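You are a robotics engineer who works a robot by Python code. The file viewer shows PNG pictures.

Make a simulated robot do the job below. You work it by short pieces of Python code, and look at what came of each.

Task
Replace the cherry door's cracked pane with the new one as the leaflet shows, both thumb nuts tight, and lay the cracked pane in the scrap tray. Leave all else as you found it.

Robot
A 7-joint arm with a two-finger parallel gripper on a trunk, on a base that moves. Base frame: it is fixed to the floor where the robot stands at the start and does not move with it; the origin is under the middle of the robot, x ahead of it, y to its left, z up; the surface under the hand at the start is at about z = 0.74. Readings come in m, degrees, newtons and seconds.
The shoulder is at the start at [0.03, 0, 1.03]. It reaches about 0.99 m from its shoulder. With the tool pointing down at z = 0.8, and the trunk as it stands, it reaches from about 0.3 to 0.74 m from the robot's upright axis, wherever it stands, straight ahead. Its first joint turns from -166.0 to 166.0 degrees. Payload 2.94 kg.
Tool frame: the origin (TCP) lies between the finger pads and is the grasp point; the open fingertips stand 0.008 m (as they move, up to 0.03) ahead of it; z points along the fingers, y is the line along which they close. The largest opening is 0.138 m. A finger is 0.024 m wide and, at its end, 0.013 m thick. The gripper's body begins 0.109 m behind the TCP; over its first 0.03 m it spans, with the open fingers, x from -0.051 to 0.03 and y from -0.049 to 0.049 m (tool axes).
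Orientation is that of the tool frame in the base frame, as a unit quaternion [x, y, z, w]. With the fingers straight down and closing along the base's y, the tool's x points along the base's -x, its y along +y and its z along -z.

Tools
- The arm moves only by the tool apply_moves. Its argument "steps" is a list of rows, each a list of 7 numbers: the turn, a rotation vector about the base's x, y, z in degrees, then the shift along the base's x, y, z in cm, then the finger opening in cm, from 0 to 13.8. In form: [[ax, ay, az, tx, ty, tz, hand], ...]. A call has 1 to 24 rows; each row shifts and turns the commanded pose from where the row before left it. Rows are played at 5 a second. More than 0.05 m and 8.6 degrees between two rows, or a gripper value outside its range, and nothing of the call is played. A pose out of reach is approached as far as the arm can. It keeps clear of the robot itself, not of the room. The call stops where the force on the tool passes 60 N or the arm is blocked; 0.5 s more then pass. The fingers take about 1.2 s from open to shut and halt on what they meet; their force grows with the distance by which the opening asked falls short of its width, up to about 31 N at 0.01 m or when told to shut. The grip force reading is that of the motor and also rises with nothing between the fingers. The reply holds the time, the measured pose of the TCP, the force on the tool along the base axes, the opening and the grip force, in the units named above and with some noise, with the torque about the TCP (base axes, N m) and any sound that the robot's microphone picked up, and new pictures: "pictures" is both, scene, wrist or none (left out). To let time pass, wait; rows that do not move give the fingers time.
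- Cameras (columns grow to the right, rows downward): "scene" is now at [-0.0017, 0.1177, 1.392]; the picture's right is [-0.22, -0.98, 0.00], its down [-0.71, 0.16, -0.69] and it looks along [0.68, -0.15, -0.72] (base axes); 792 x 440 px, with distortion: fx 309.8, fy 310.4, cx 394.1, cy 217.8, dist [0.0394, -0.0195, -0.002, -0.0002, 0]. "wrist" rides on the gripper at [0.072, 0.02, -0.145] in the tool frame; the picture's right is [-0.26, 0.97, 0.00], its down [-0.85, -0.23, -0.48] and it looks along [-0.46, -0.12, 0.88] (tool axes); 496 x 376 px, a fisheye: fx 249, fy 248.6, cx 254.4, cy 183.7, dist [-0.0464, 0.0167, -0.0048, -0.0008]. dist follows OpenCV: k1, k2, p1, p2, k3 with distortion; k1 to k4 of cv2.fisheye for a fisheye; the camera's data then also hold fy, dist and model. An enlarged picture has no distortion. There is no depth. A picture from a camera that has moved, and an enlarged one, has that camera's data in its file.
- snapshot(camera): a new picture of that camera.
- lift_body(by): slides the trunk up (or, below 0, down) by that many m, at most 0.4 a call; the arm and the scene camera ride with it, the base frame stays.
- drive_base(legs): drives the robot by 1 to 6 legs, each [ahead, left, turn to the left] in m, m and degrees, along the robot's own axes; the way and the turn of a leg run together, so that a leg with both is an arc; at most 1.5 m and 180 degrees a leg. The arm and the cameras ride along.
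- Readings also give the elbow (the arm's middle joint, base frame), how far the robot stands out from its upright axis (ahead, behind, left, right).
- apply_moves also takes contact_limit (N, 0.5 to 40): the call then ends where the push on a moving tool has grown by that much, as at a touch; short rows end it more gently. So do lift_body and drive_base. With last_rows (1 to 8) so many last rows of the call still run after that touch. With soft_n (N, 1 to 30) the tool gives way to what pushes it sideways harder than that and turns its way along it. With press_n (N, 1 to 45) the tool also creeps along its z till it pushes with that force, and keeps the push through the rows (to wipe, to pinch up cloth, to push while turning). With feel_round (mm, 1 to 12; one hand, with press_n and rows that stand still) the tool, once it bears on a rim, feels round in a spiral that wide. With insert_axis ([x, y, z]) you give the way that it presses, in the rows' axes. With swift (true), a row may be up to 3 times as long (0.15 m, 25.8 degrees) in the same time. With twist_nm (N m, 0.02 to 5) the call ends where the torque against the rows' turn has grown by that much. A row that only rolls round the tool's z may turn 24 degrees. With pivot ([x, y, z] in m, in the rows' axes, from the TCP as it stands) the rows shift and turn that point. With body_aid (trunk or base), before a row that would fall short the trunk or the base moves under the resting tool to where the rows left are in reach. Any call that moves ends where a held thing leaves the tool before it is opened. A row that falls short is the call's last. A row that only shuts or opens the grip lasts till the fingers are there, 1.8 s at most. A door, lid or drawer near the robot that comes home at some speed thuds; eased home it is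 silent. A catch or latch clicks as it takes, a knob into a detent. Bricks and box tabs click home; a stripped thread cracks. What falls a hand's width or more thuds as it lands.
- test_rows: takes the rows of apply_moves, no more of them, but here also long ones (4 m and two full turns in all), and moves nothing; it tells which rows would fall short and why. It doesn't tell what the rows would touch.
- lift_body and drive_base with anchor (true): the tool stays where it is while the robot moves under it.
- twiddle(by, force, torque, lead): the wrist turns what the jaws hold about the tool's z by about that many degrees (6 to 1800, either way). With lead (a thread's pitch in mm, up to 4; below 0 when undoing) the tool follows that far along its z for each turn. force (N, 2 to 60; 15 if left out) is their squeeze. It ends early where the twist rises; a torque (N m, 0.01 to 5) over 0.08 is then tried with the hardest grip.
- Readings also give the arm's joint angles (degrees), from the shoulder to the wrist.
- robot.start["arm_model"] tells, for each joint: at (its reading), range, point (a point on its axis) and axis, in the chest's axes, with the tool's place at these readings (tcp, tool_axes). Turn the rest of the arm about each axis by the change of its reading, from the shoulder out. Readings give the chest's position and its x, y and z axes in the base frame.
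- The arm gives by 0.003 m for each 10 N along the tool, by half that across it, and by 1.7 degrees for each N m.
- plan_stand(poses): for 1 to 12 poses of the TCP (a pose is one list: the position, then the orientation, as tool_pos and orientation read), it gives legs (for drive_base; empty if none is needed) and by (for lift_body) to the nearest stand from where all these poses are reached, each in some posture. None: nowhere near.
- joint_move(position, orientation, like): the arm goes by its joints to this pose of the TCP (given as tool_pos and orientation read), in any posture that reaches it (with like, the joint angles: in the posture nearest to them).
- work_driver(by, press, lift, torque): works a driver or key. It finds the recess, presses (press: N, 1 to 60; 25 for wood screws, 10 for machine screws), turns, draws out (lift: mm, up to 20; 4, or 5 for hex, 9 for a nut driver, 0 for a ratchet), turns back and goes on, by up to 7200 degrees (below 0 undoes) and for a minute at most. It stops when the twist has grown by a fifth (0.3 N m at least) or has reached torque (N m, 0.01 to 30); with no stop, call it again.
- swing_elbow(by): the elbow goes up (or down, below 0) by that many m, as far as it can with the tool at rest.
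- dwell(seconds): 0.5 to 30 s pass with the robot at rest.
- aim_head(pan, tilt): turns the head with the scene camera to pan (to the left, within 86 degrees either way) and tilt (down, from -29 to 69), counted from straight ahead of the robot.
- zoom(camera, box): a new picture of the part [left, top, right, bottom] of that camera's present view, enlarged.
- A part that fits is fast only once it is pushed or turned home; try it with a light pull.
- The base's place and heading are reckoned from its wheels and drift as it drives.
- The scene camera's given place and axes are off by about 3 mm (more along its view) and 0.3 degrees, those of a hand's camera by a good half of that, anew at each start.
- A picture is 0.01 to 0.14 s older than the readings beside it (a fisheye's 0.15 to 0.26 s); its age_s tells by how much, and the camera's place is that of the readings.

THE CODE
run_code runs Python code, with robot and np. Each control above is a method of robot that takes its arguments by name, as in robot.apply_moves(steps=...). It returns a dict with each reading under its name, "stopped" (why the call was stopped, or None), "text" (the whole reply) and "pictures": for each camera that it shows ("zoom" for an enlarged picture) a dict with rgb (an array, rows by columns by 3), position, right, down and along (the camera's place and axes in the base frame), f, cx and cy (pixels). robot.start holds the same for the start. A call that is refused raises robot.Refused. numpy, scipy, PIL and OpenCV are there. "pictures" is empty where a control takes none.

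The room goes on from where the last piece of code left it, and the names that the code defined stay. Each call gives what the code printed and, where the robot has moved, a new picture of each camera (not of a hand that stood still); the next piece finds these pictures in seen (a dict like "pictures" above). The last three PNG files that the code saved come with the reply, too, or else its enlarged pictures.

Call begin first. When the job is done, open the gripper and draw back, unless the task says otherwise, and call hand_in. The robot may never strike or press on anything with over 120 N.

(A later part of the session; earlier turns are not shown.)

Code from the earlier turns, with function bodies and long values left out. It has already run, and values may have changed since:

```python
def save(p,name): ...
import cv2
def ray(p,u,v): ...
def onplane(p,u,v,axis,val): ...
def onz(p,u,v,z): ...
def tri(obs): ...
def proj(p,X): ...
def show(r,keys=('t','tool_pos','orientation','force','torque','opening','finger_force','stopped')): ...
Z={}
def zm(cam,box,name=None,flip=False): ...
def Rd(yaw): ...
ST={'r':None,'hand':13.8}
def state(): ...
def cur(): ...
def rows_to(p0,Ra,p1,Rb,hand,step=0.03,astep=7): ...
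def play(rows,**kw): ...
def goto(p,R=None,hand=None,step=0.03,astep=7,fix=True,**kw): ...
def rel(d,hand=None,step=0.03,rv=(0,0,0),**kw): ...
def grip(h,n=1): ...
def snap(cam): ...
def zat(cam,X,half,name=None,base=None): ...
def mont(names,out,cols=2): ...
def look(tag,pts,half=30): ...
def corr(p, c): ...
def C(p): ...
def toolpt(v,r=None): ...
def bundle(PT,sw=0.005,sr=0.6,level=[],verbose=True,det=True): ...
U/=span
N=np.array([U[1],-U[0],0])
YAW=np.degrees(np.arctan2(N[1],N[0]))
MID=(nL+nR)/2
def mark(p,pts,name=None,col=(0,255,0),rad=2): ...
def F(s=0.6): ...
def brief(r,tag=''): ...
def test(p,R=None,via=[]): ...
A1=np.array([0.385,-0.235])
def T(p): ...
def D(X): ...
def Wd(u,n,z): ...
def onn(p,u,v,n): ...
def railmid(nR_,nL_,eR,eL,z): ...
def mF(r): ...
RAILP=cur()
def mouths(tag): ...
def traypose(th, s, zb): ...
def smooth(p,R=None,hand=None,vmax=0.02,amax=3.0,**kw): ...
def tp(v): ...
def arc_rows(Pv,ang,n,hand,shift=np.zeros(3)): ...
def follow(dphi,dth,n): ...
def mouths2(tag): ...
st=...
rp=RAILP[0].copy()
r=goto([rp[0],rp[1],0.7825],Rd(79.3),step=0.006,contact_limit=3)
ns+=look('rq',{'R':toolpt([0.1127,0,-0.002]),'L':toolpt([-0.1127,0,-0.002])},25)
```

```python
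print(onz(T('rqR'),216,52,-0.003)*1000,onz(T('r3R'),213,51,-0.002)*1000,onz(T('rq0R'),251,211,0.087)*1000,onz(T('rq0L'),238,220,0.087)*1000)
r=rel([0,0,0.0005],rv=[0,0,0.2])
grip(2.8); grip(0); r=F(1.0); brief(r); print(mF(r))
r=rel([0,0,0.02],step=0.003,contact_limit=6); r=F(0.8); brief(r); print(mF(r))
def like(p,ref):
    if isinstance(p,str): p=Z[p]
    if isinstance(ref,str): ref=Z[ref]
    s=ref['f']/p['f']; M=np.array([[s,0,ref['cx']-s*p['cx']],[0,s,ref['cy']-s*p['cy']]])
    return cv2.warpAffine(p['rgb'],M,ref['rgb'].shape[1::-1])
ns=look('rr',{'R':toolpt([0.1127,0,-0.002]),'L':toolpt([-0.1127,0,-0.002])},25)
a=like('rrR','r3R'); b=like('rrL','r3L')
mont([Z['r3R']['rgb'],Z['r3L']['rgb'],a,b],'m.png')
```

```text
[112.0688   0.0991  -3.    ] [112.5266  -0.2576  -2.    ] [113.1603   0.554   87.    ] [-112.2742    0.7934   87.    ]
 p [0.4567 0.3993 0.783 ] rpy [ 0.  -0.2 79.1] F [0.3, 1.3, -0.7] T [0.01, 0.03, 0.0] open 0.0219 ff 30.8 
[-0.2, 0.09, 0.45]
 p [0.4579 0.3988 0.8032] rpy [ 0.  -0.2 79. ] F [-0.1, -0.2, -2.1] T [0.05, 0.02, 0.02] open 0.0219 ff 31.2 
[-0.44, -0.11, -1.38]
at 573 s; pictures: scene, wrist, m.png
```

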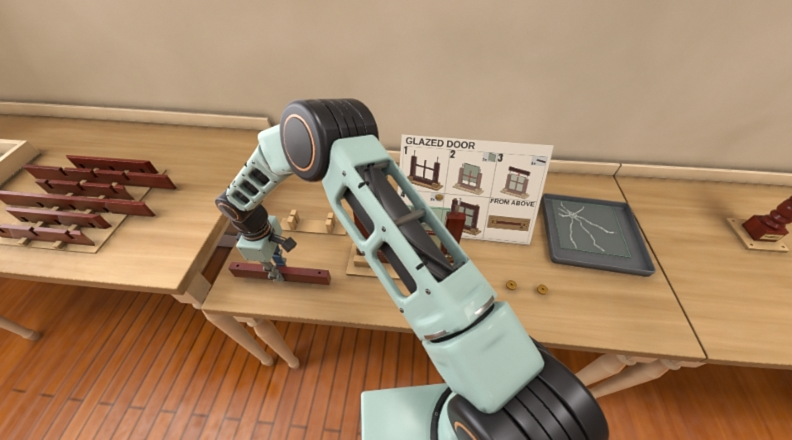

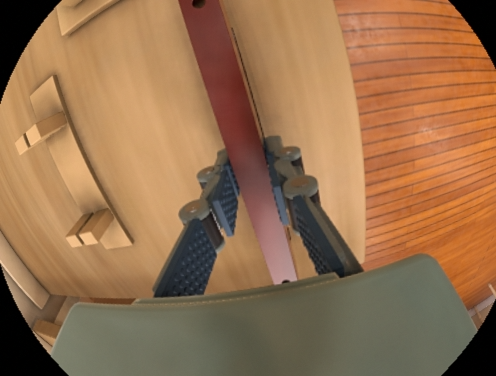

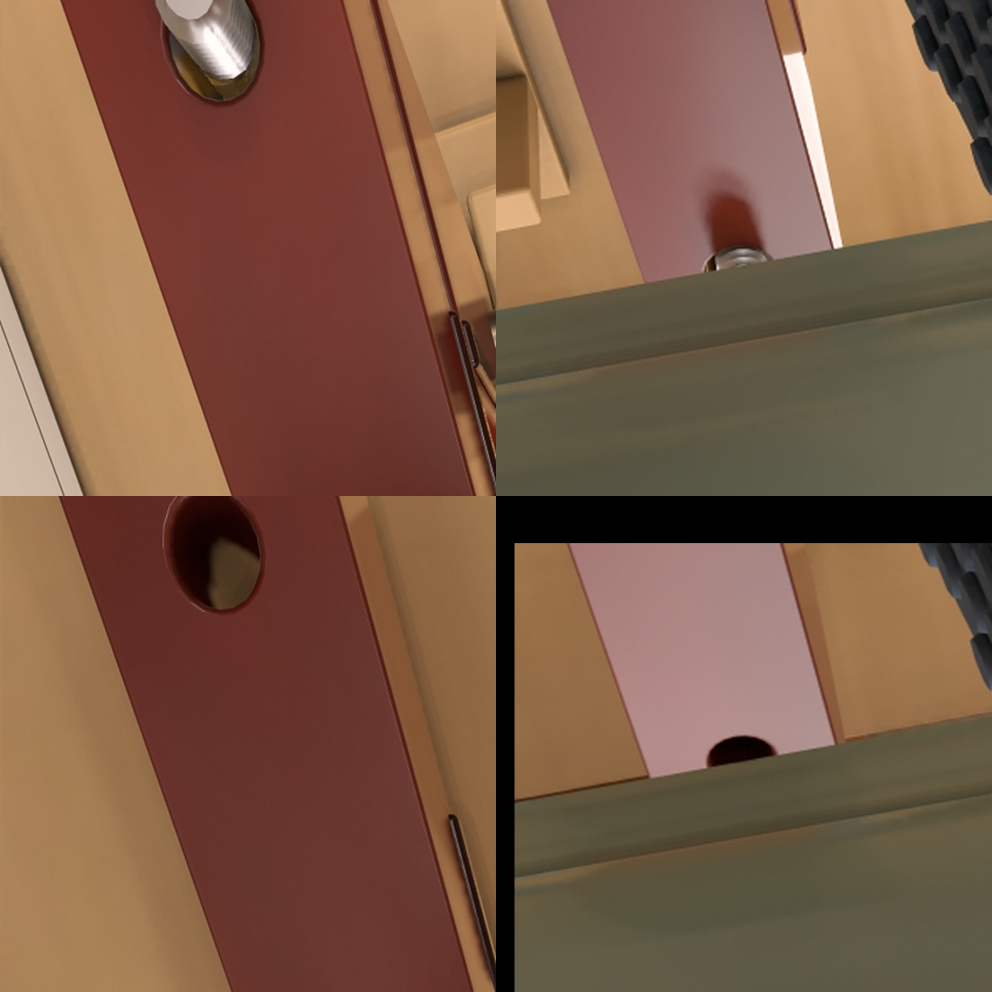

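```python
r=smooth([rp[0],rp[1],1.12],vmax=0.03); brief(r)
r=smooth([0.483,0.0484,1.12],Rd(79.3),vmax=0.03); brief(r)
r=goto([0.483,0.0484,1.0845],None,step=0.005,contact_limit=3); brief(F())
def studs(tag):
    zat('scene',Wd(0.1127,0,1.03),12,tag+'L');zat('scene',Wd(-0.1127,0,1.03),12,tag+'R')
    look(tag+'w',{'R':Wd(-0.1127,0,1.03)},30)
studs('k0'); zat('scene',MID,45,'k0all')
mont([Z['rs66L']['rgb'],Z['rs66R']['rgb'],like('k0L','rs66L'),like('k0R','rs66R')],'m.png'); mont([Z['r66R']['rgb'],like('k0wR','r66R')],'m2.png'); mont([Z['rs66']['rgb'],like('k0all','rs66')],'m3.png')
```

```text
p [0.4586 0.3985 1.1203] rpy [ 0.  -0.2 79.1] F [-0.1, 0.0, -2.1] T [0.0, 0.0, -0.02] open 0.0219 ff 31.1 
 p [0.482  0.051  1.1187] rpy [-0.2 -0.  79.1] F [0.0, 0.0, -3.0] T [0.01, 0.02, 0.01] open 0.0219 ff 30.8 
 p [0.4832 0.0481 1.085 ] rpy [-0.2 -0.  79.1] F [-0.4, -0.3, -1.7] T [-0.03, -0.01, -0.01] open 0.0219 ff 30.9
at 584 s; pictures: scene, wrist, m.png, m2.png, m3.png
```

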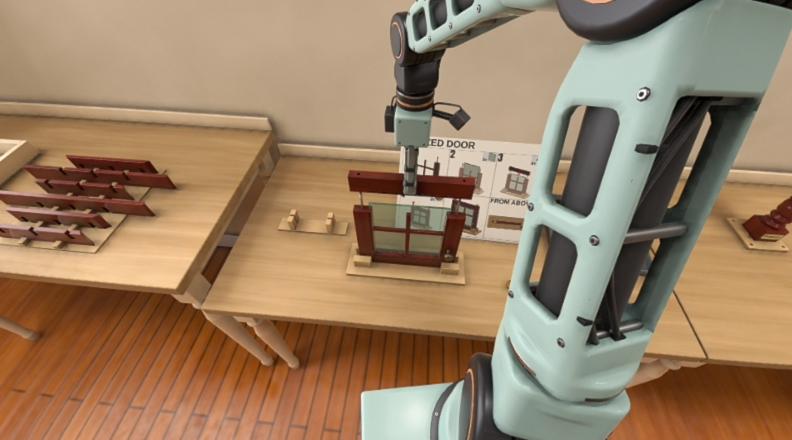

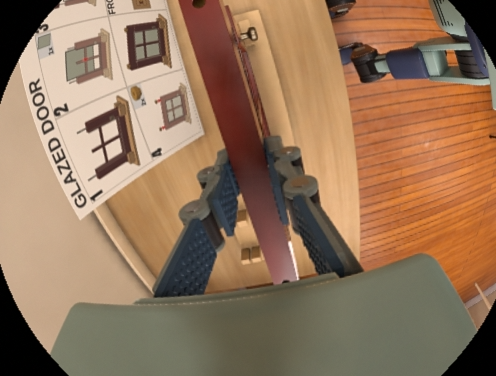

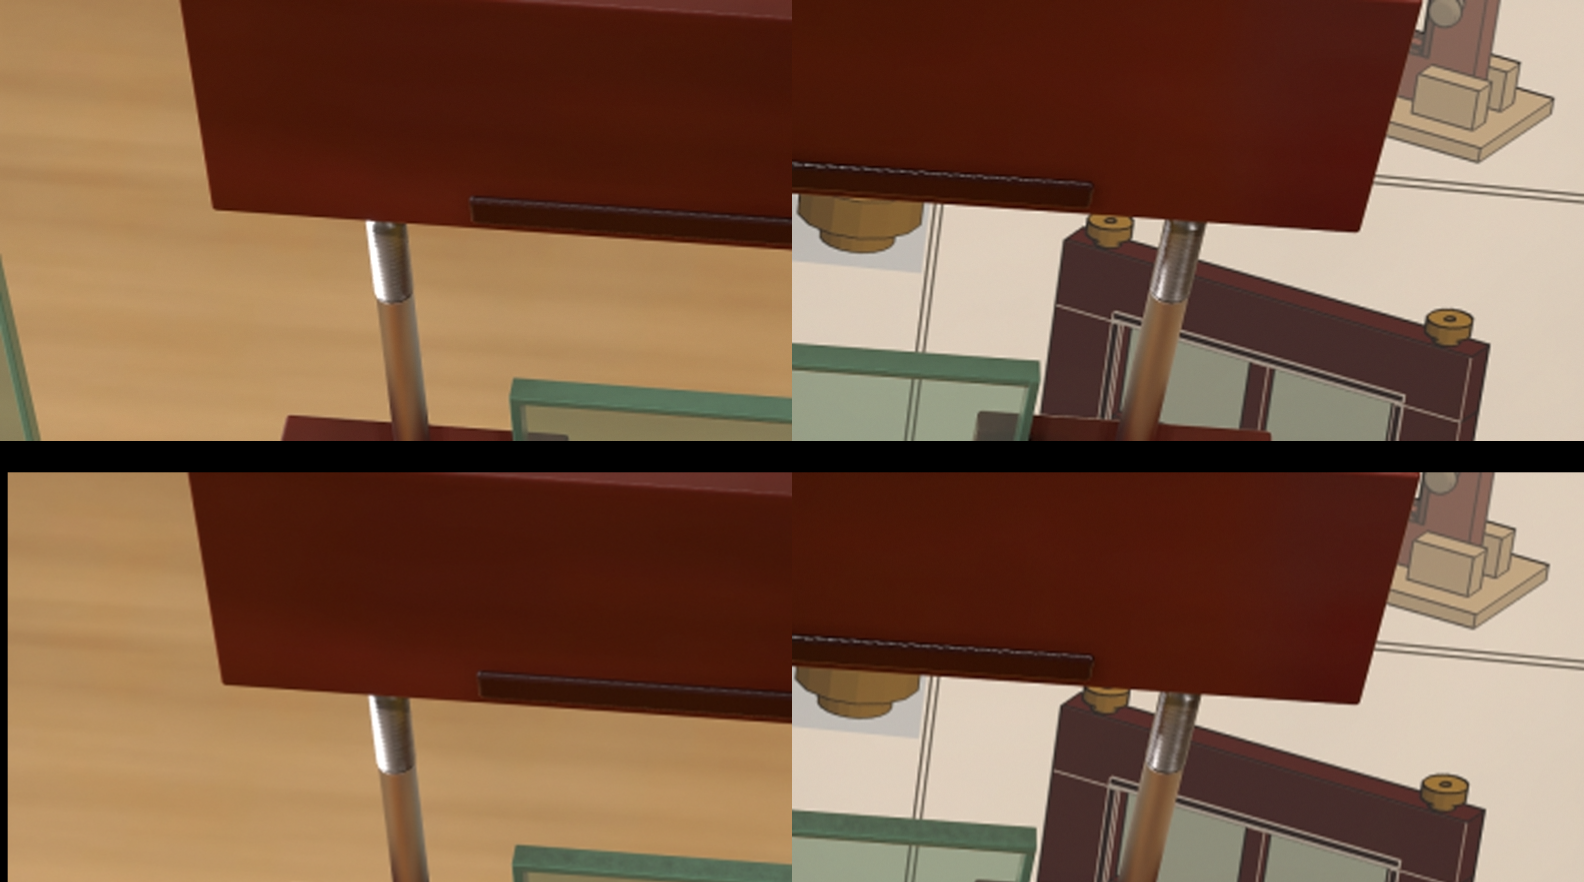

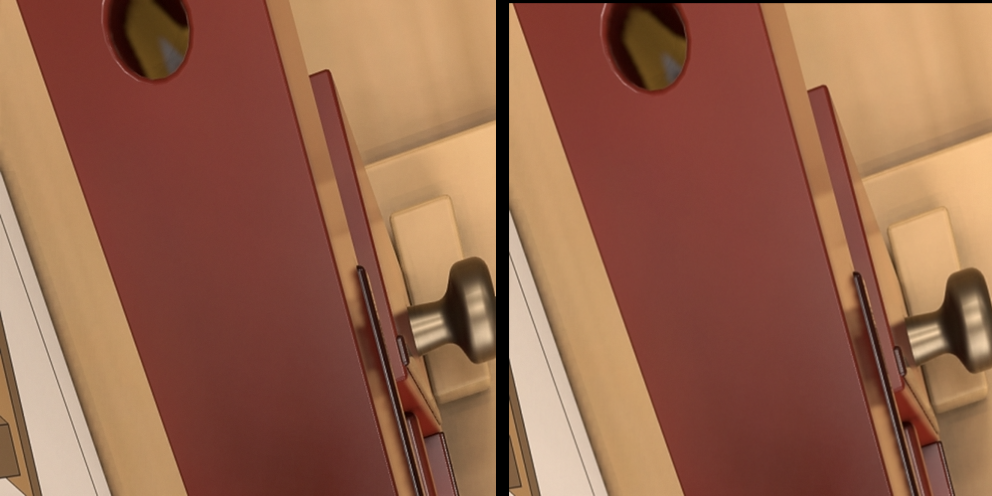

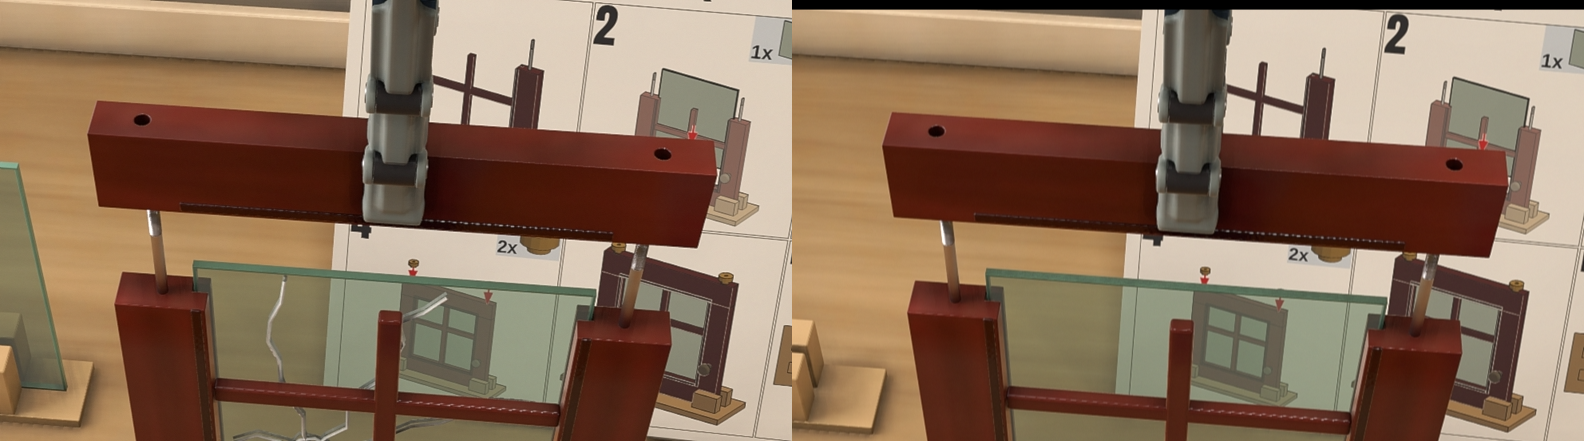

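```python
r=rel(0.0008*U-0.0002*N)
r=rel([0,0,-0.02],step=0.001,contact_limit=2.5); st=r['stopped']; r=F(0.8); brief(r); print(mF(r))
if not st:
    r=rel([0,0,-0.022],step=0.002,contact_limit=3); st=r['stopped']; r=F(0.8); brief(r); print(mF(r))
zat('scene',MID-[0,0,0.02],45,'t1')
ns=look('k1',{'R':toolpt([0.1127,0,-0.002]),'L':toolpt([-0.1127,0,-0.002])},25); mont(ns,'m.png')
```

```text
STOPPED stopped in row 9: the force on the tool changed by as much as was asked; the commanded pose now lies on the row's line, as far along as the tool got
 p [0.4827 0.0488 1.0775] rpy [-0.2 -0.  79.1] F [-0.2, 0.6, -2.0] T [0.04, 0.03, 0.04] open 0.0219 ff 31.2 
[-0.17, 0.07, -1.6]
at 588 s; pictures: scene, wrist, t1.png, m.png
```

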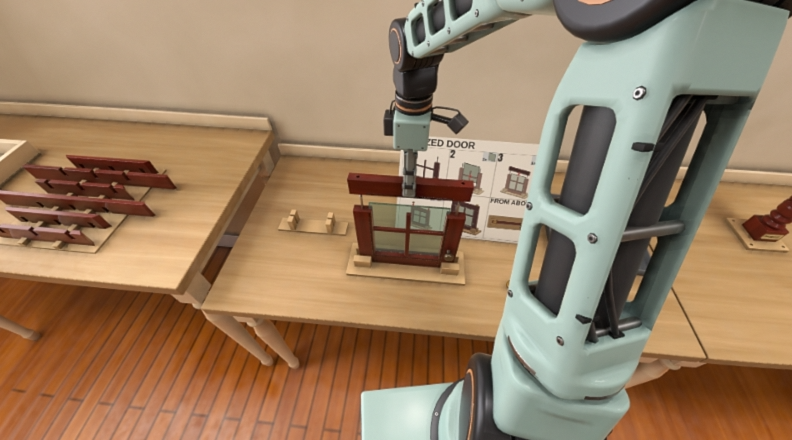

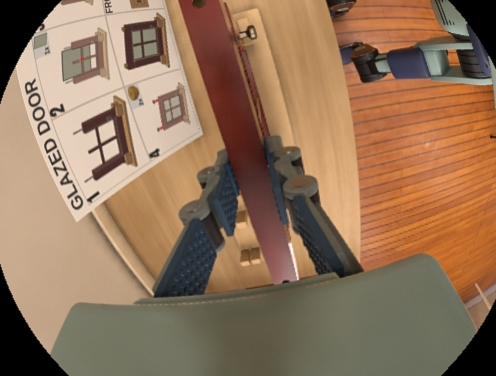

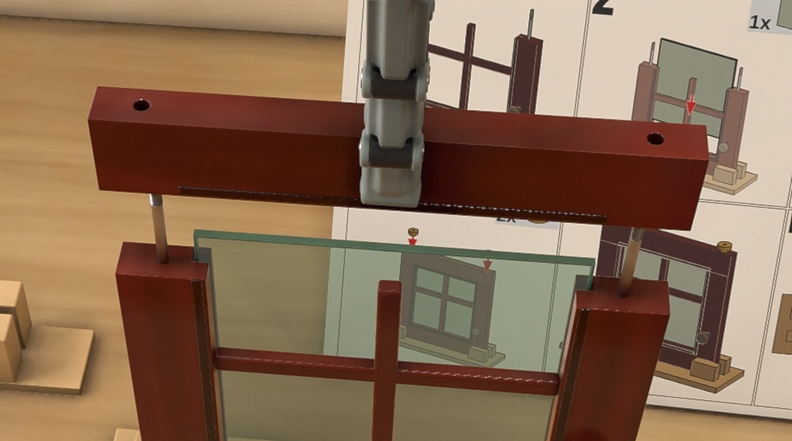

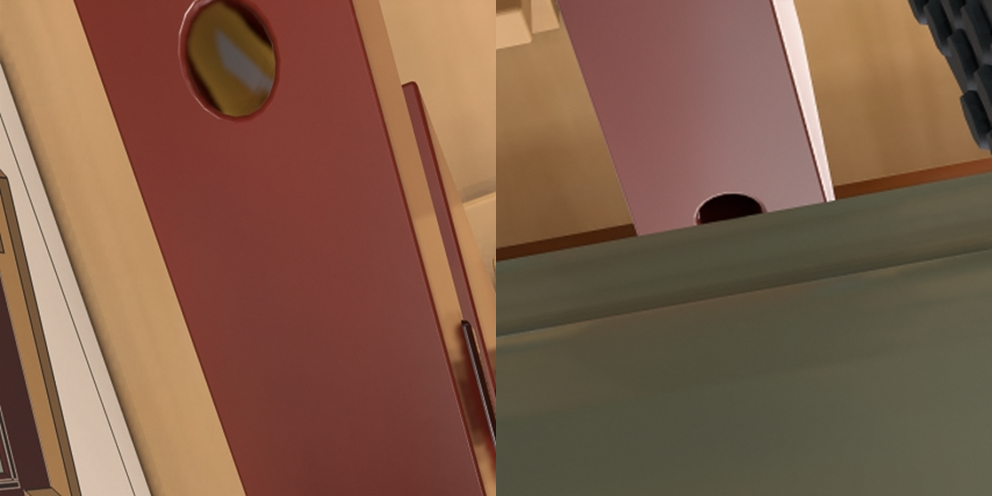

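```python
def probe(n,dz=0.0007,lim=4):
    for k in range(n):
        r=rel([0,0,-dz]); r=F(0.8); f=np.array(mF(r)); t=np.array(r['torque'])
        print(k,r['tool_pos'][2],'Fu %.2f Fn %.2f Fz %.2f'%(f@U,f@N,f[2]),'Tu %.2f Tn %.2f Tz %.2f'%(t@U,t@N,t[2]))
        if f[2]>lim-1.4 or np.hypot(f[0],f[1])>lim: return False
    return True
ok=probe(8)
studs('k2'); mont(['k2L','k2R'],'m.png')
```

```text
0 1.0765 Fu -0.82 Fn 0.03 Fz -0.36 Tu -0.02 Tn -0.03 Tz -0.01
1 1.0764 Fu -0.50 Fn -0.01 Fz -1.21 Tu -0.03 Tn -0.01 Tz -0.01
2 1.0764 Fu -0.80 Fn 0.05 Fz -1.31 Tu -0.04 Tn -0.02 Tz 0.02
3 1.0754 Fu -0.40 Fn 0.05 Fz -1.56 Tu 0.00 Tn -0.04 Tz 0.01
4 1.0748 Fu -0.03 Fn -0.35 Fz -1.48 Tu -0.01 Tn -0.01 Tz 0.01
5 1.0736 Fu -1.12 Fn 0.53 Fz -1.06 Tu 0.00 Tn 0.00 Tz -0.09
6 1.0715 Fu -0.29 Fn 0.13 Fz -1.52 Tu -0.01 Tn 0.02 Tz -0.07
7 1.071 Fu -0.03 Fn 0.08 Fz -1.20 Tu 0.00 Tn 0.01 Tz -0.01
at 598 s; pictures: scene, wrist, k2L.png, k2R.png, m.png
```

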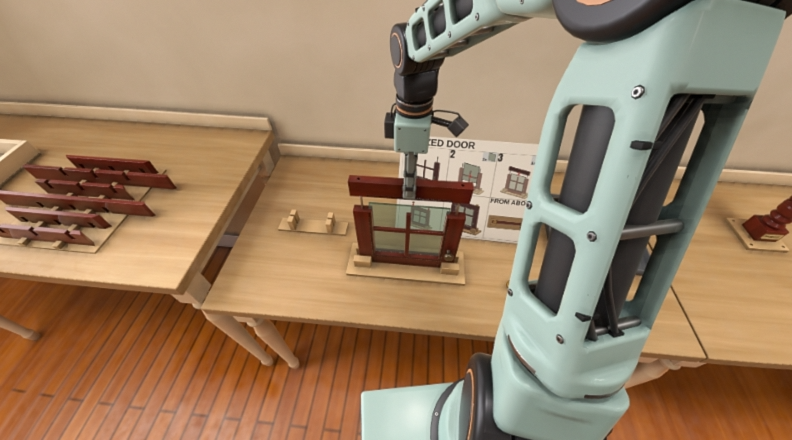

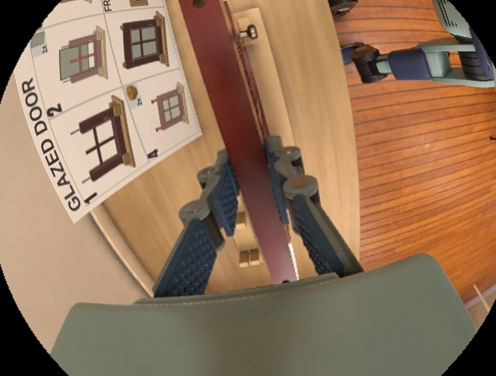

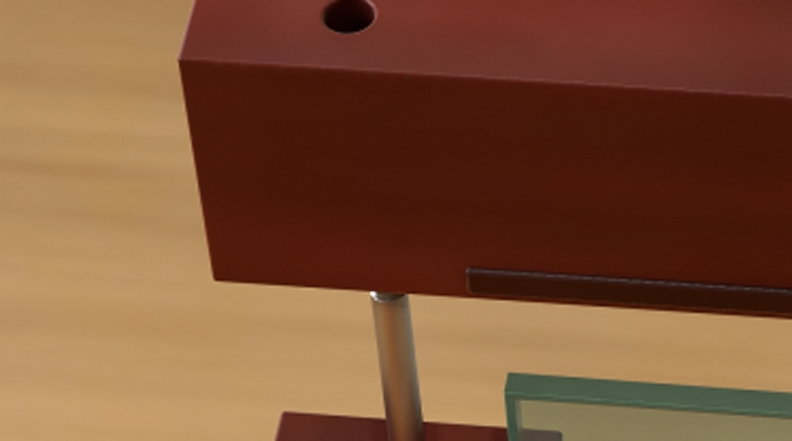

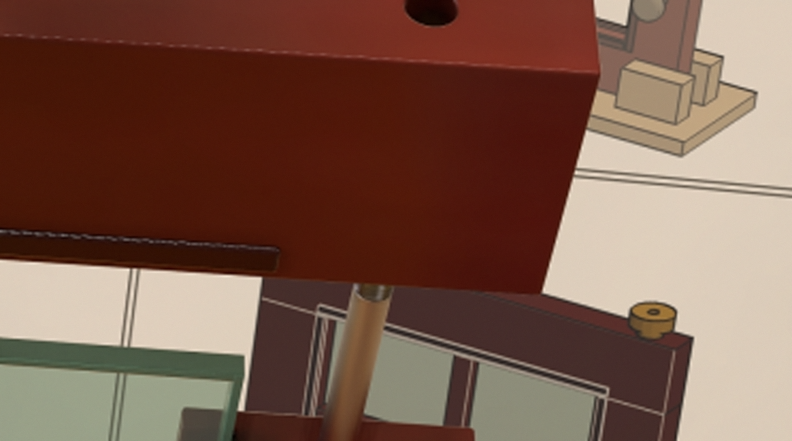

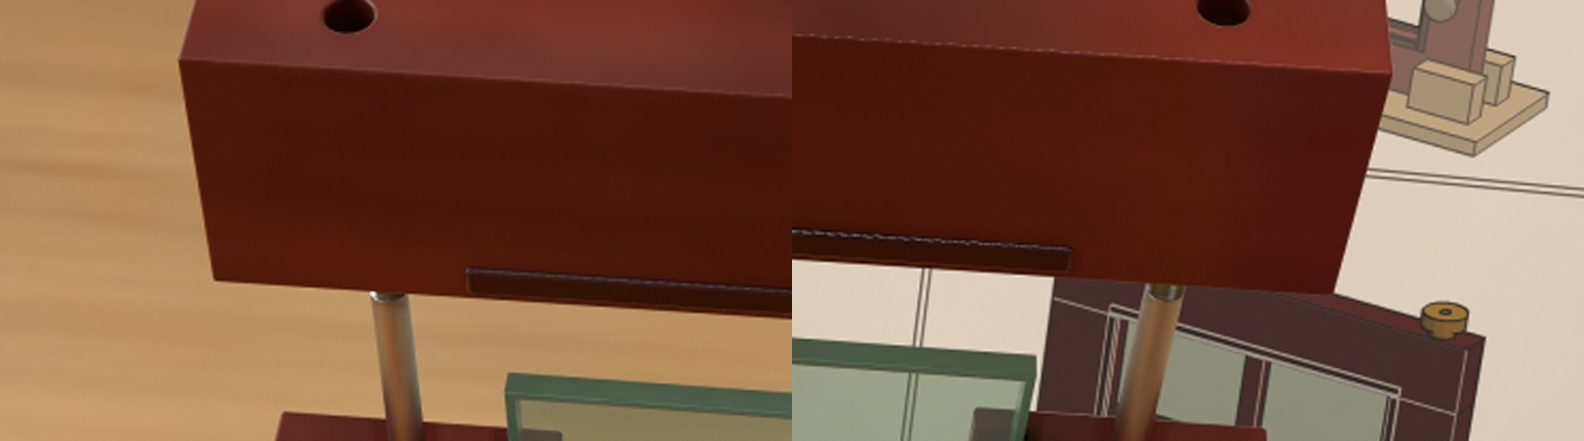

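```python
r=rel(-0.0004*U)
r=rel([0,0,-0.028],step=0.002,contact_limit=4); st=r['stopped']; r=F(0.8); brief(r); print(mF(r))
if not st:
    r=rel([0,0,-0.012],step=0.001,contact_limit=4); st=r['stopped']; r=F(0.8); brief(r); print(mF(r))
if not st:
    r=rel([0,0,-0.018],step=0.001,contact_limit=5); st=r['stopped']; r=F(0.8); brief(r); print(mF(r))
zat('scene',MID-[0,0,0.03],45,'t1')
ns=look('k3',{'R':toolpt([0.1127,0,-0.002]),'L':toolpt([-0.1127,0,-0.002])},25); mont(ns,'m.png')
```

```text
p [0.4816 0.0481 1.0442] rpy [-0.1 -0.2 79.6] F [0.9, 0.1, -1.5] T [0.01, -0.03, 0.0] open 0.0219 ff 30.4 
[0.01, 0.12, -1.63]
 p [0.4819 0.0494 1.0309] rpy [-0.1 -0.2 79.4] F [0.8, -0.3, -0.8] T [0.02, -0.01, -0.07] open 0.0219 ff 31.0 
[0.84, -0.09, -1.17]
STOPPED stopped in row 16: the force on the tool changed by as much as was asked; the commanded pose now lies on the row's line, as far along as the tool got
 p [0.4817 0.0485 1.0201] rpy [-0.1 -0.2 79.5] F [0.6, 0.0, -0.4] T [0.12, -0.02, 0.01] open 0.0219 ff 31.2 
[0.1, 0.24, 0.14]
at 611 s; pictures: scene, wrist, t1.png, m.png
```

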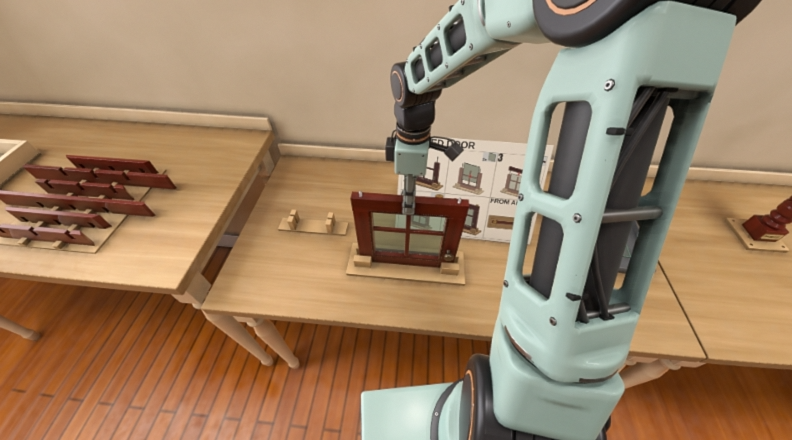

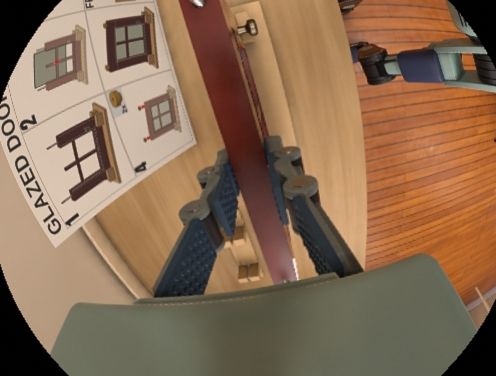

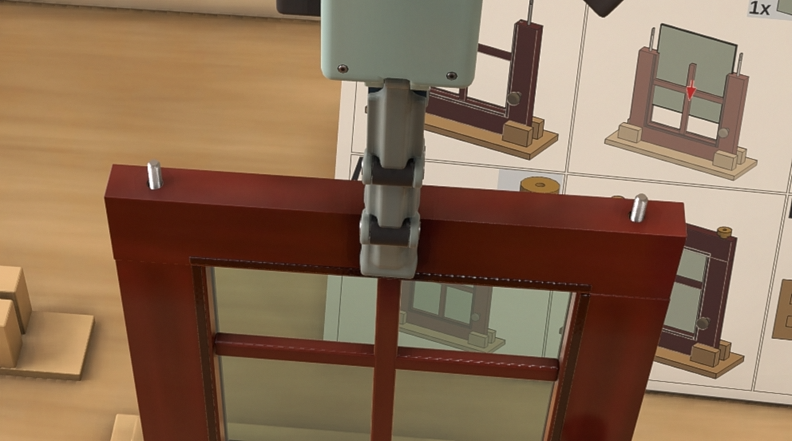

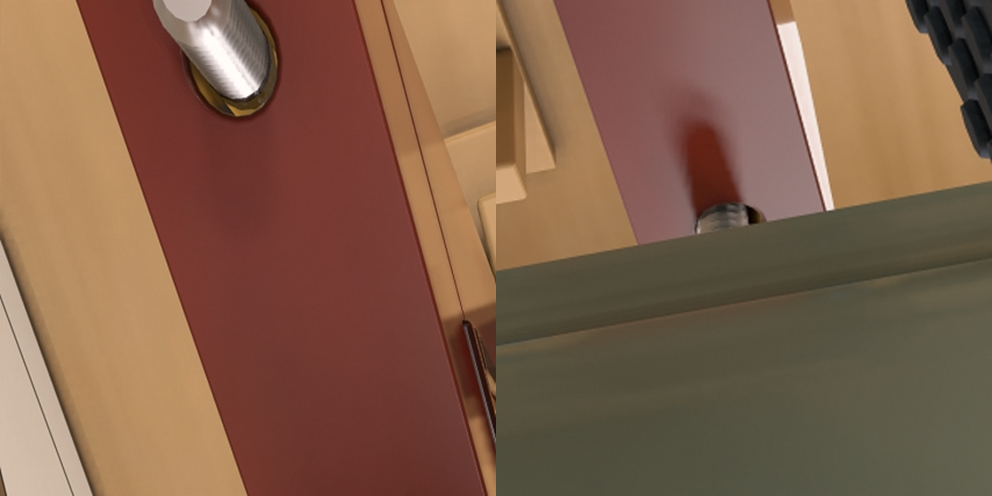

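```python
r=rel(0.0004*N-0.0003*U,rv=[0,0,-0.18]); r=rel([0,0,-0.001]); r=F(0.8); brief(r); print(mF(r))
grip(2.7); grip(4.4); r=rel([0,0,0.05],step=0.01)
r=goto(Wd(0,0,1.12),Rd(YAW+90)); brief(r)
ns=look('k4',{'R':Wd(-0.1127,0,1.02),'L':Wd(0.1127,0,1.02)},22); mont(['r0R','r0L']+ns,'m.png')
zat('scene',Wd(0.11,0,0.995),14,'t0');zat('scene',Wd(-0.11,0,0.995),14,'t1'); mont(['t0','t1'],'m2.png')
```

```text
p [0.4822 0.048  1.0201] rpy [-0.1 -0.2 79.6] F [0.1, 0.0, 2.2] T [-0.16, 0.08, -0.08] open 0.0219 ff 29.9 
[-0.61, 0.35, 2.57]
 p [0.4828 0.0494 1.1191] rpy [ 0.2  0.3 79.5] F [-1.1, 0.2, -1.0] T [0.02, 0.02, -0.01] open 0.0444 ff 0.0
at 617 s; pictures: scene, wrist, t0.png, t1.png, m2.png
```

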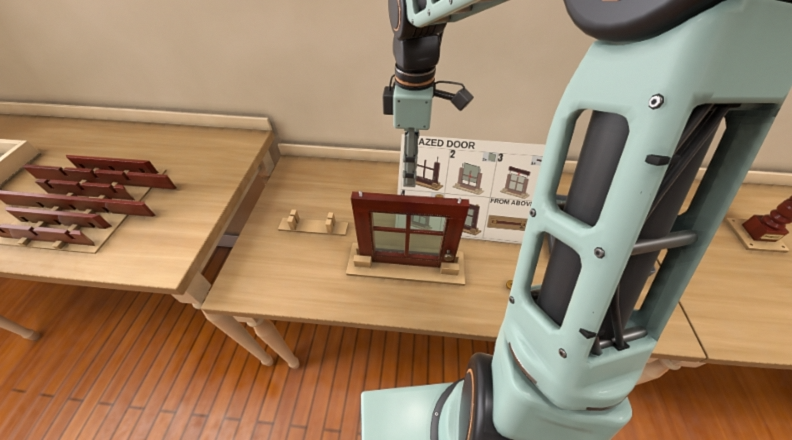

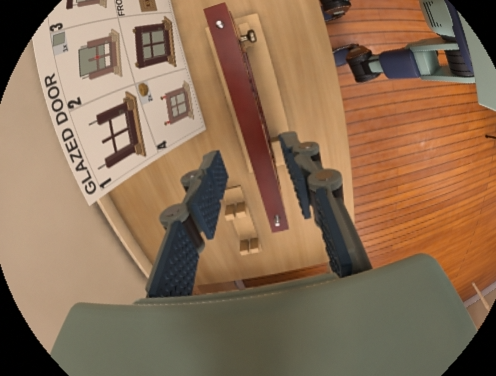

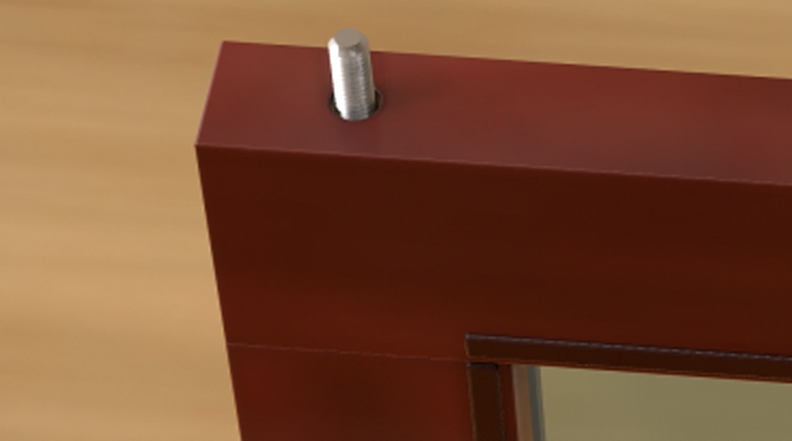

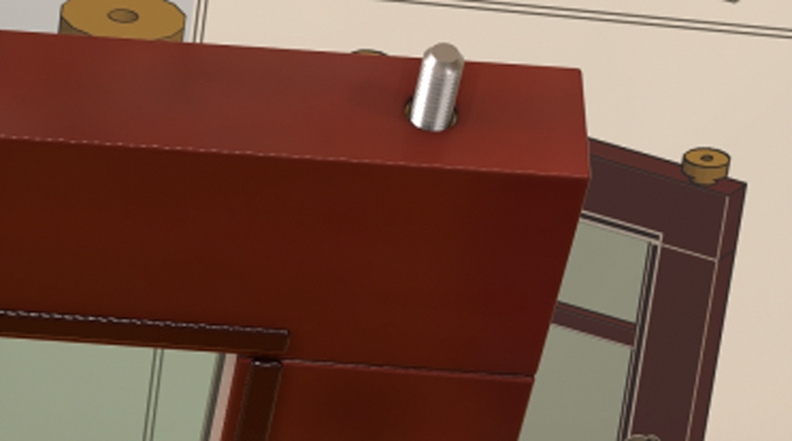

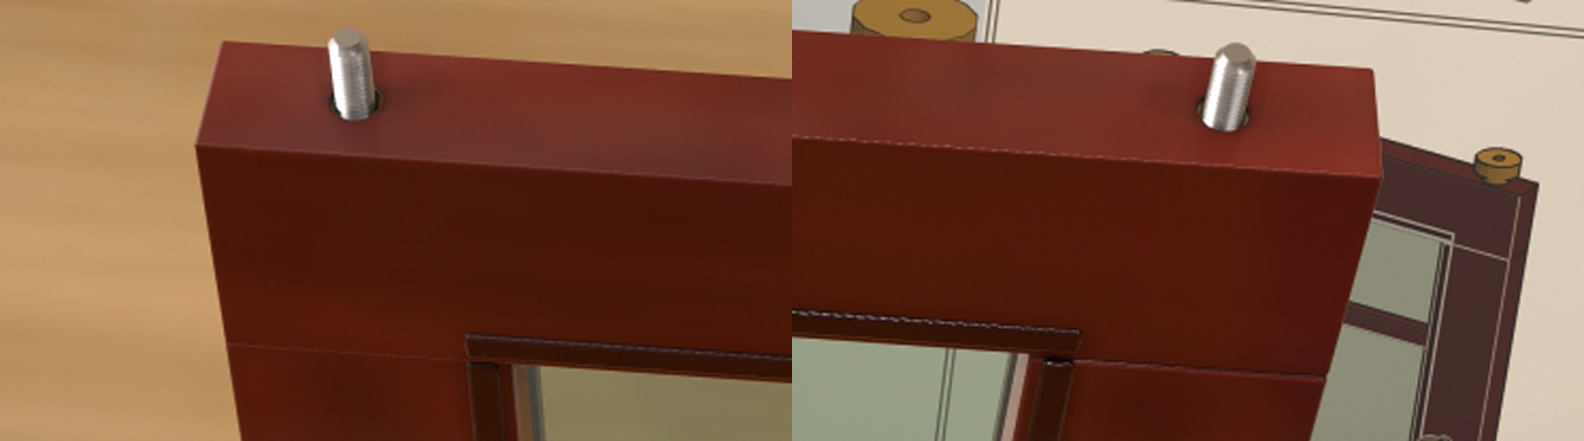

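```python
r=goto([*A1,1.12],Rd(YAW),fix=False)
r=goto([*A1,0.81],Rd(YAW)); 
r=goto([0.385,-0.2355,0.7735],Rd(YAW),step=0.004,contact_limit=3); brief(r); print(r['joint angles'])
look('b1',{'N':toolpt([0,0,0.018])},40); mont([Z['a1N']['rgb'],like('b1N','a1N')],'m.png')
```

```text
p [ 0.3846 -0.2357  0.7728] rpy [ -0.    0.3 -10.8] F [-0.3, 0.3, 0.3] T [0.03, 0.0, 0.01] open 0.0444 ff 0.0 
[34.9, 51.9, 1.6, 113.3, -5.3, 15.2, -18.0]
at 627 s; pictures: scene, wrist, m.png
```

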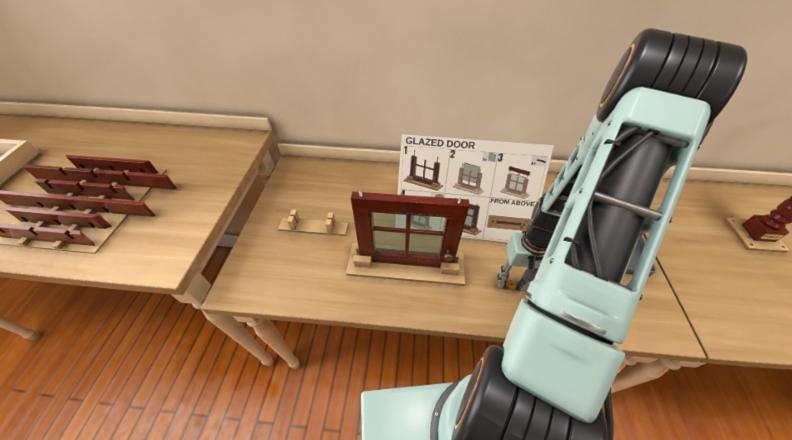

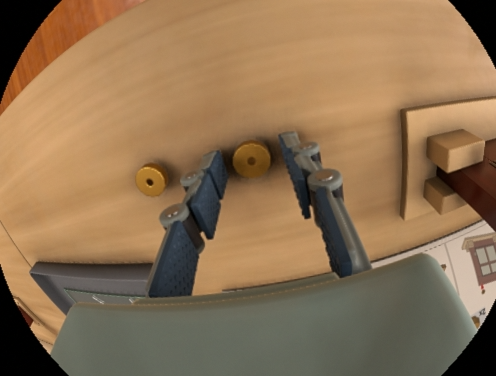

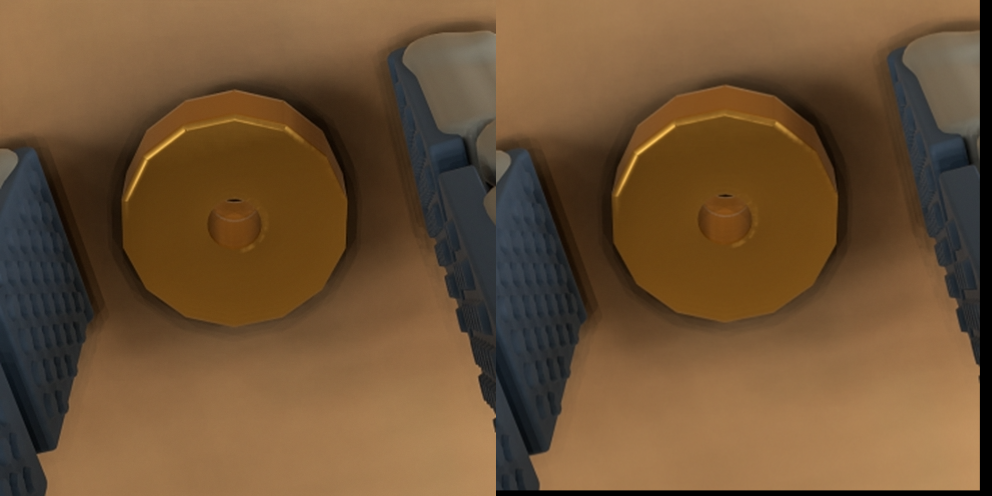

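```python
e=onz(T('a1N'),229,221,0.018); print(e*1000)
def toolshift(dx,dy,dz=0):
    _,Ra=cur(); return Ra.apply([dx,dy,dz])
r=rel(toolshift(e[0]+0.00115,e[1]-0.00013))
grip(3.2); grip(0); r=F(0.8); brief(r); print(mF(r))
r=rel([0,0,0.03],step=0.005)
look('b2',{'N':toolpt([0,0,0.018])},40)
r=goto([*A1,1.11],Rd(YAW),fix=False)
sR=np.array([0.4616,-0.0626]); sL=np.array([0.5035,0.1585])
r=goto([*sR,1.11],Rd(YAW)); brief(r); print(r['joint angles'])
look('b3',{'N':toolpt([0.008,0,0.03])},40)
mont(['b2N','b3N'],'m.png')
```

```text
[-0.0932 -0.1861 18.    ]
 p [ 0.384  -0.2372  0.7724] rpy [ -0.    0.2 -10.8] F [0.0, 0.3, -0.6] T [0.0, -0.02, -0.02] open 0.027 ff 30.4 
[0.07, -0.38, -0.19]
 p [ 0.4629 -0.0608  1.1108] rpy [  0.1  -0.2 -10.8] F [0.5, 0.2, -0.1] T [0.02, 0.02, -0.02] open 0.027 ff 30.8 
[19.2, 13.1, 12.6, 106.4, -3.0, 60.6, 5.4]
at 637 s; pictures: scene, wrist, m.png
```

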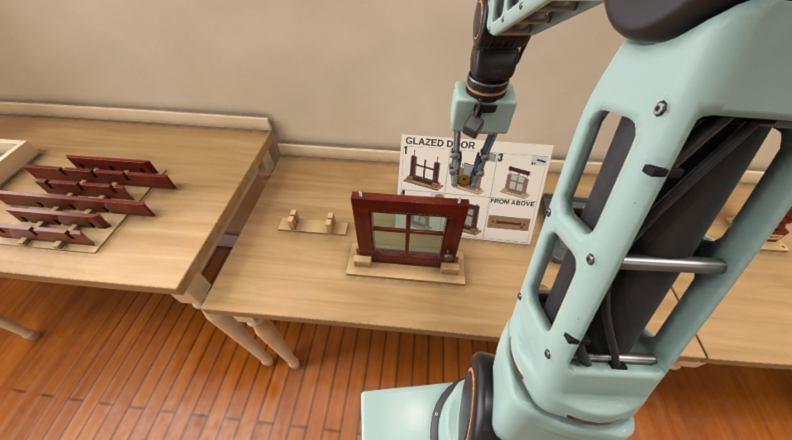

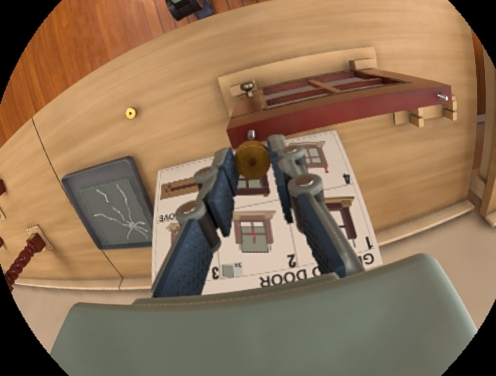

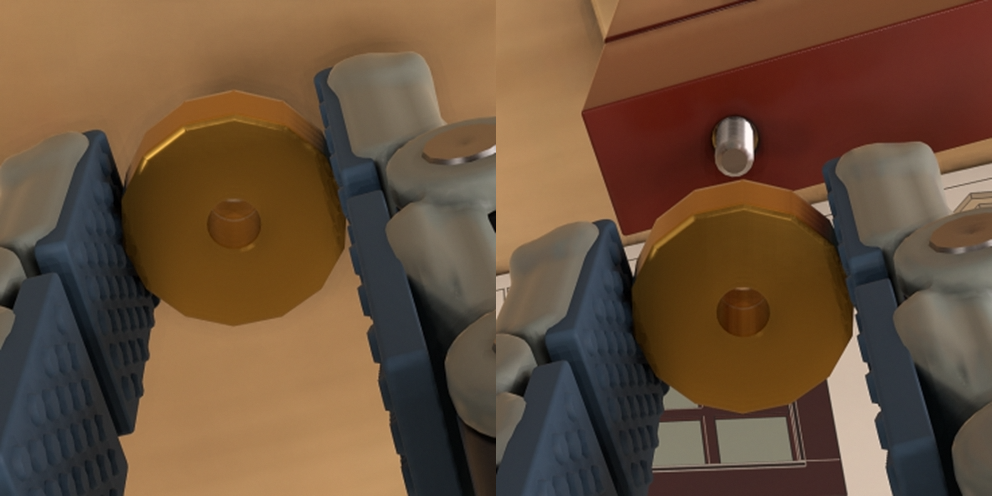

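```python
nh=onz(T('b3N'),247,311,0.018); st_=onz(T('b3N'),238,161,0.0775); print(nh*1000,st_*1000, onz(T('b3N'),239,135,0.0905)*1000)
print('ref',onz(T('h0R'),241,237,0.018)*1000,onz(T('h0R'),243,101,0.0735)*1000)
```

```text
[-0.497   0.3702 18.    ] [ 0.0926 -1.5284 77.5   ] [ 0.4348 -1.4737 90.5   ]
ref [-1.0793  0.1077 18.    ] [ 0.4823  0.282  73.5   ]
at 637 s; pictures: none, as the robot has not moved
```

```python
r=rel(toolshift(-0.0004,-0.0018))
r=rel([0,0,-0.038],step=0.008); brief(r)
zat('scene',[*sR,1.04],14,'t0')
r=rel([0,0,-0.018],step=0.00075,contact_limit=3); r=F(0.8); brief(r); print(mF(r))
zat('scene',[*sR,1.04],14,'t1'); mont(['t0','t1'],'m2.png')
look('b4',{'N':toolpt([0,0,0.018])},40); save(Z['b4N'],'m.png')
```

```text
p [ 0.4622 -0.0636  1.0704] rpy [  0.3  -0.3 -10.8] F [-0.2, 0.2, -0.8] T [0.0, -0.01, -0.05] open 0.027 ff 30.7 
STOPPED stopped in row 8: the force on the tool changed by as much as was asked; the commanded pose now lies on the row's line, as far along as the tool got
 p [ 0.4613 -0.0627  1.0659] rpy [  0.   -0.1 -10.7] F [0.9, 3.6, -2.0] T [0.06, 0.01, 0.03] open 0.027 ff 30.7 
[0.19, 2.79, -1.66]
at 643 s; pictures: scene, wrist, t1.png, m2.png, m.png
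```

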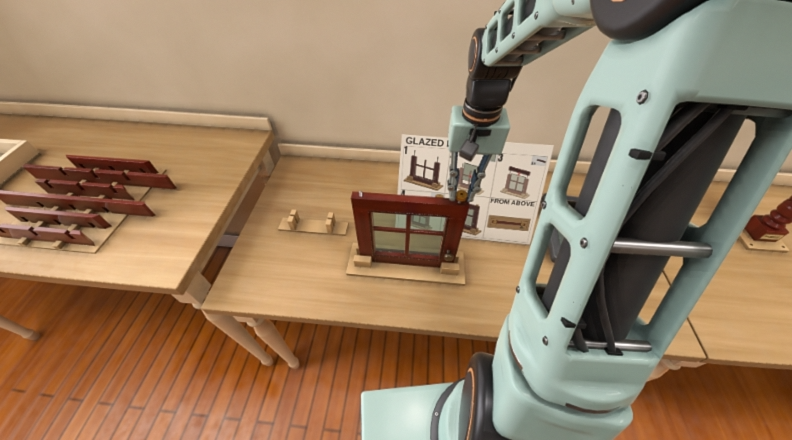

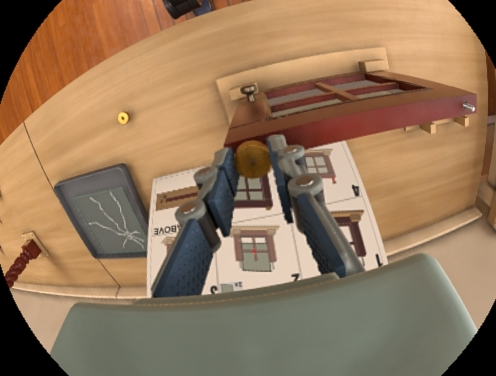

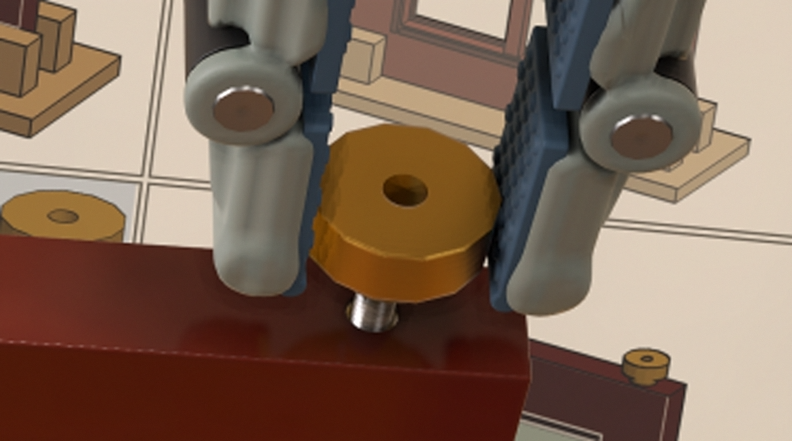

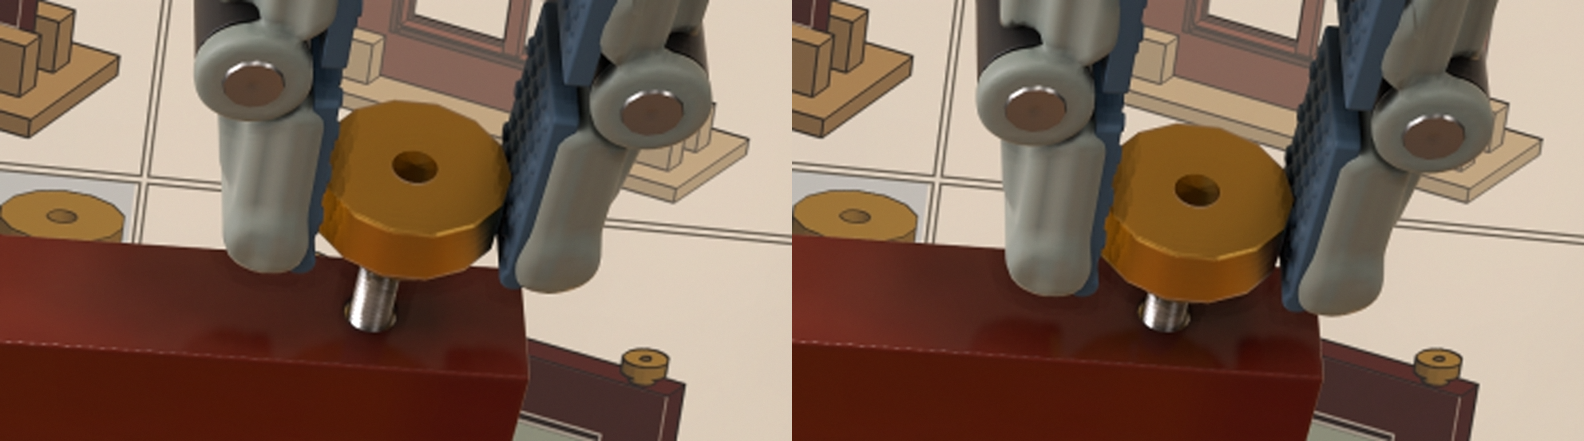

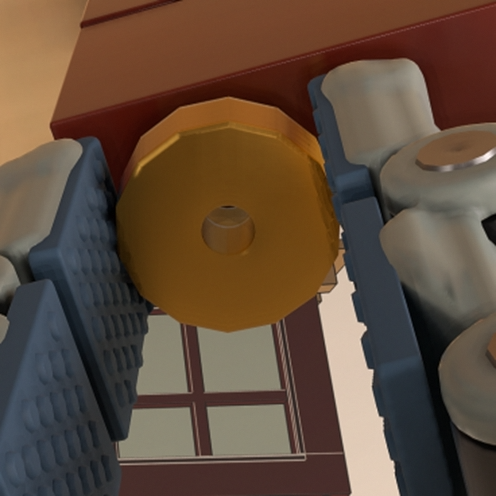

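```python
def seat(n=14,dz=0.0008,fz=3.0):
    for k in range(n):
        f=np.array(mF(ST['r'])); lat=np.array([f[0],f[1],0]); lat=lat*0.00013 if np.linalg.norm(lat)>0.8 else lat*0
        r=rel(lat+np.array([0,0,-dz])); r=F(0.6); f=np.array(mF(r))
        print(k,r['tool_pos'],f,r['torque'])
        if f[2]>fz: break
seat()
zat('scene',[*sR,1.04],14,'t1')
look('b5',{'N':toolpt([0,0,0.018])},40); save(Z['b5N'],'m.png')
```

```text
0 [0.4612, -0.0626, 1.066] [0.   2.68 0.15] [0.11, -0.01, -0.01]
1 [0.4602, -0.0626, 1.0653] [-0.2   0.94 -0.01] [0.05, -0.01, -0.02]
2 [0.4602, -0.0626, 1.0653] [-0.03  0.59 -0.52] [0.03, 0.03, 0.02]
3 [0.4602, -0.0622, 1.0642] [-0.24  0.24 -0.33] [0.02, -0.01, 0.01]
4 [0.4602, -0.0621, 1.0642] [-0.21  0.36 -0.06] [0.04, 0.0, 0.02]
5 [0.4609, -0.0632, 1.0619] [ 0.38  0.07 -0.21] [0.0, 0.01, 0.02]
6 [0.4609, -0.0632, 1.062] [ 0.13  0.33 -0.41] [-0.03, 0.01, 0.03]
7 [0.462, -0.0631, 1.0607] [-0.26  0.69 -0.48] [0.01, 0.03, -0.04]
8 [0.462, -0.0631, 1.0607] [-0.13  0.75 -0.47] [0.01, 0.02, 0.03]
9 [0.4608, -0.0626, 1.0597] [ 0.04  1.82 -0.21] [0.11, 0.0, -0.05]
10 [0.4607, -0.0626, 1.0597] [-0.11  0.52  2.33] [0.08, 0.01, 0.01]
11 [0.4607, -0.0626, 1.0597] [0.03 0.7  2.15] [0.05, 0.02, 0.01]
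12 [0.4607, -0.0626, 1.0597] [-0.25  0.61  4.59] [0.08, -0.01, 0.04]
at 656 s; pictures: scene, wrist, t1.png, m.png
```

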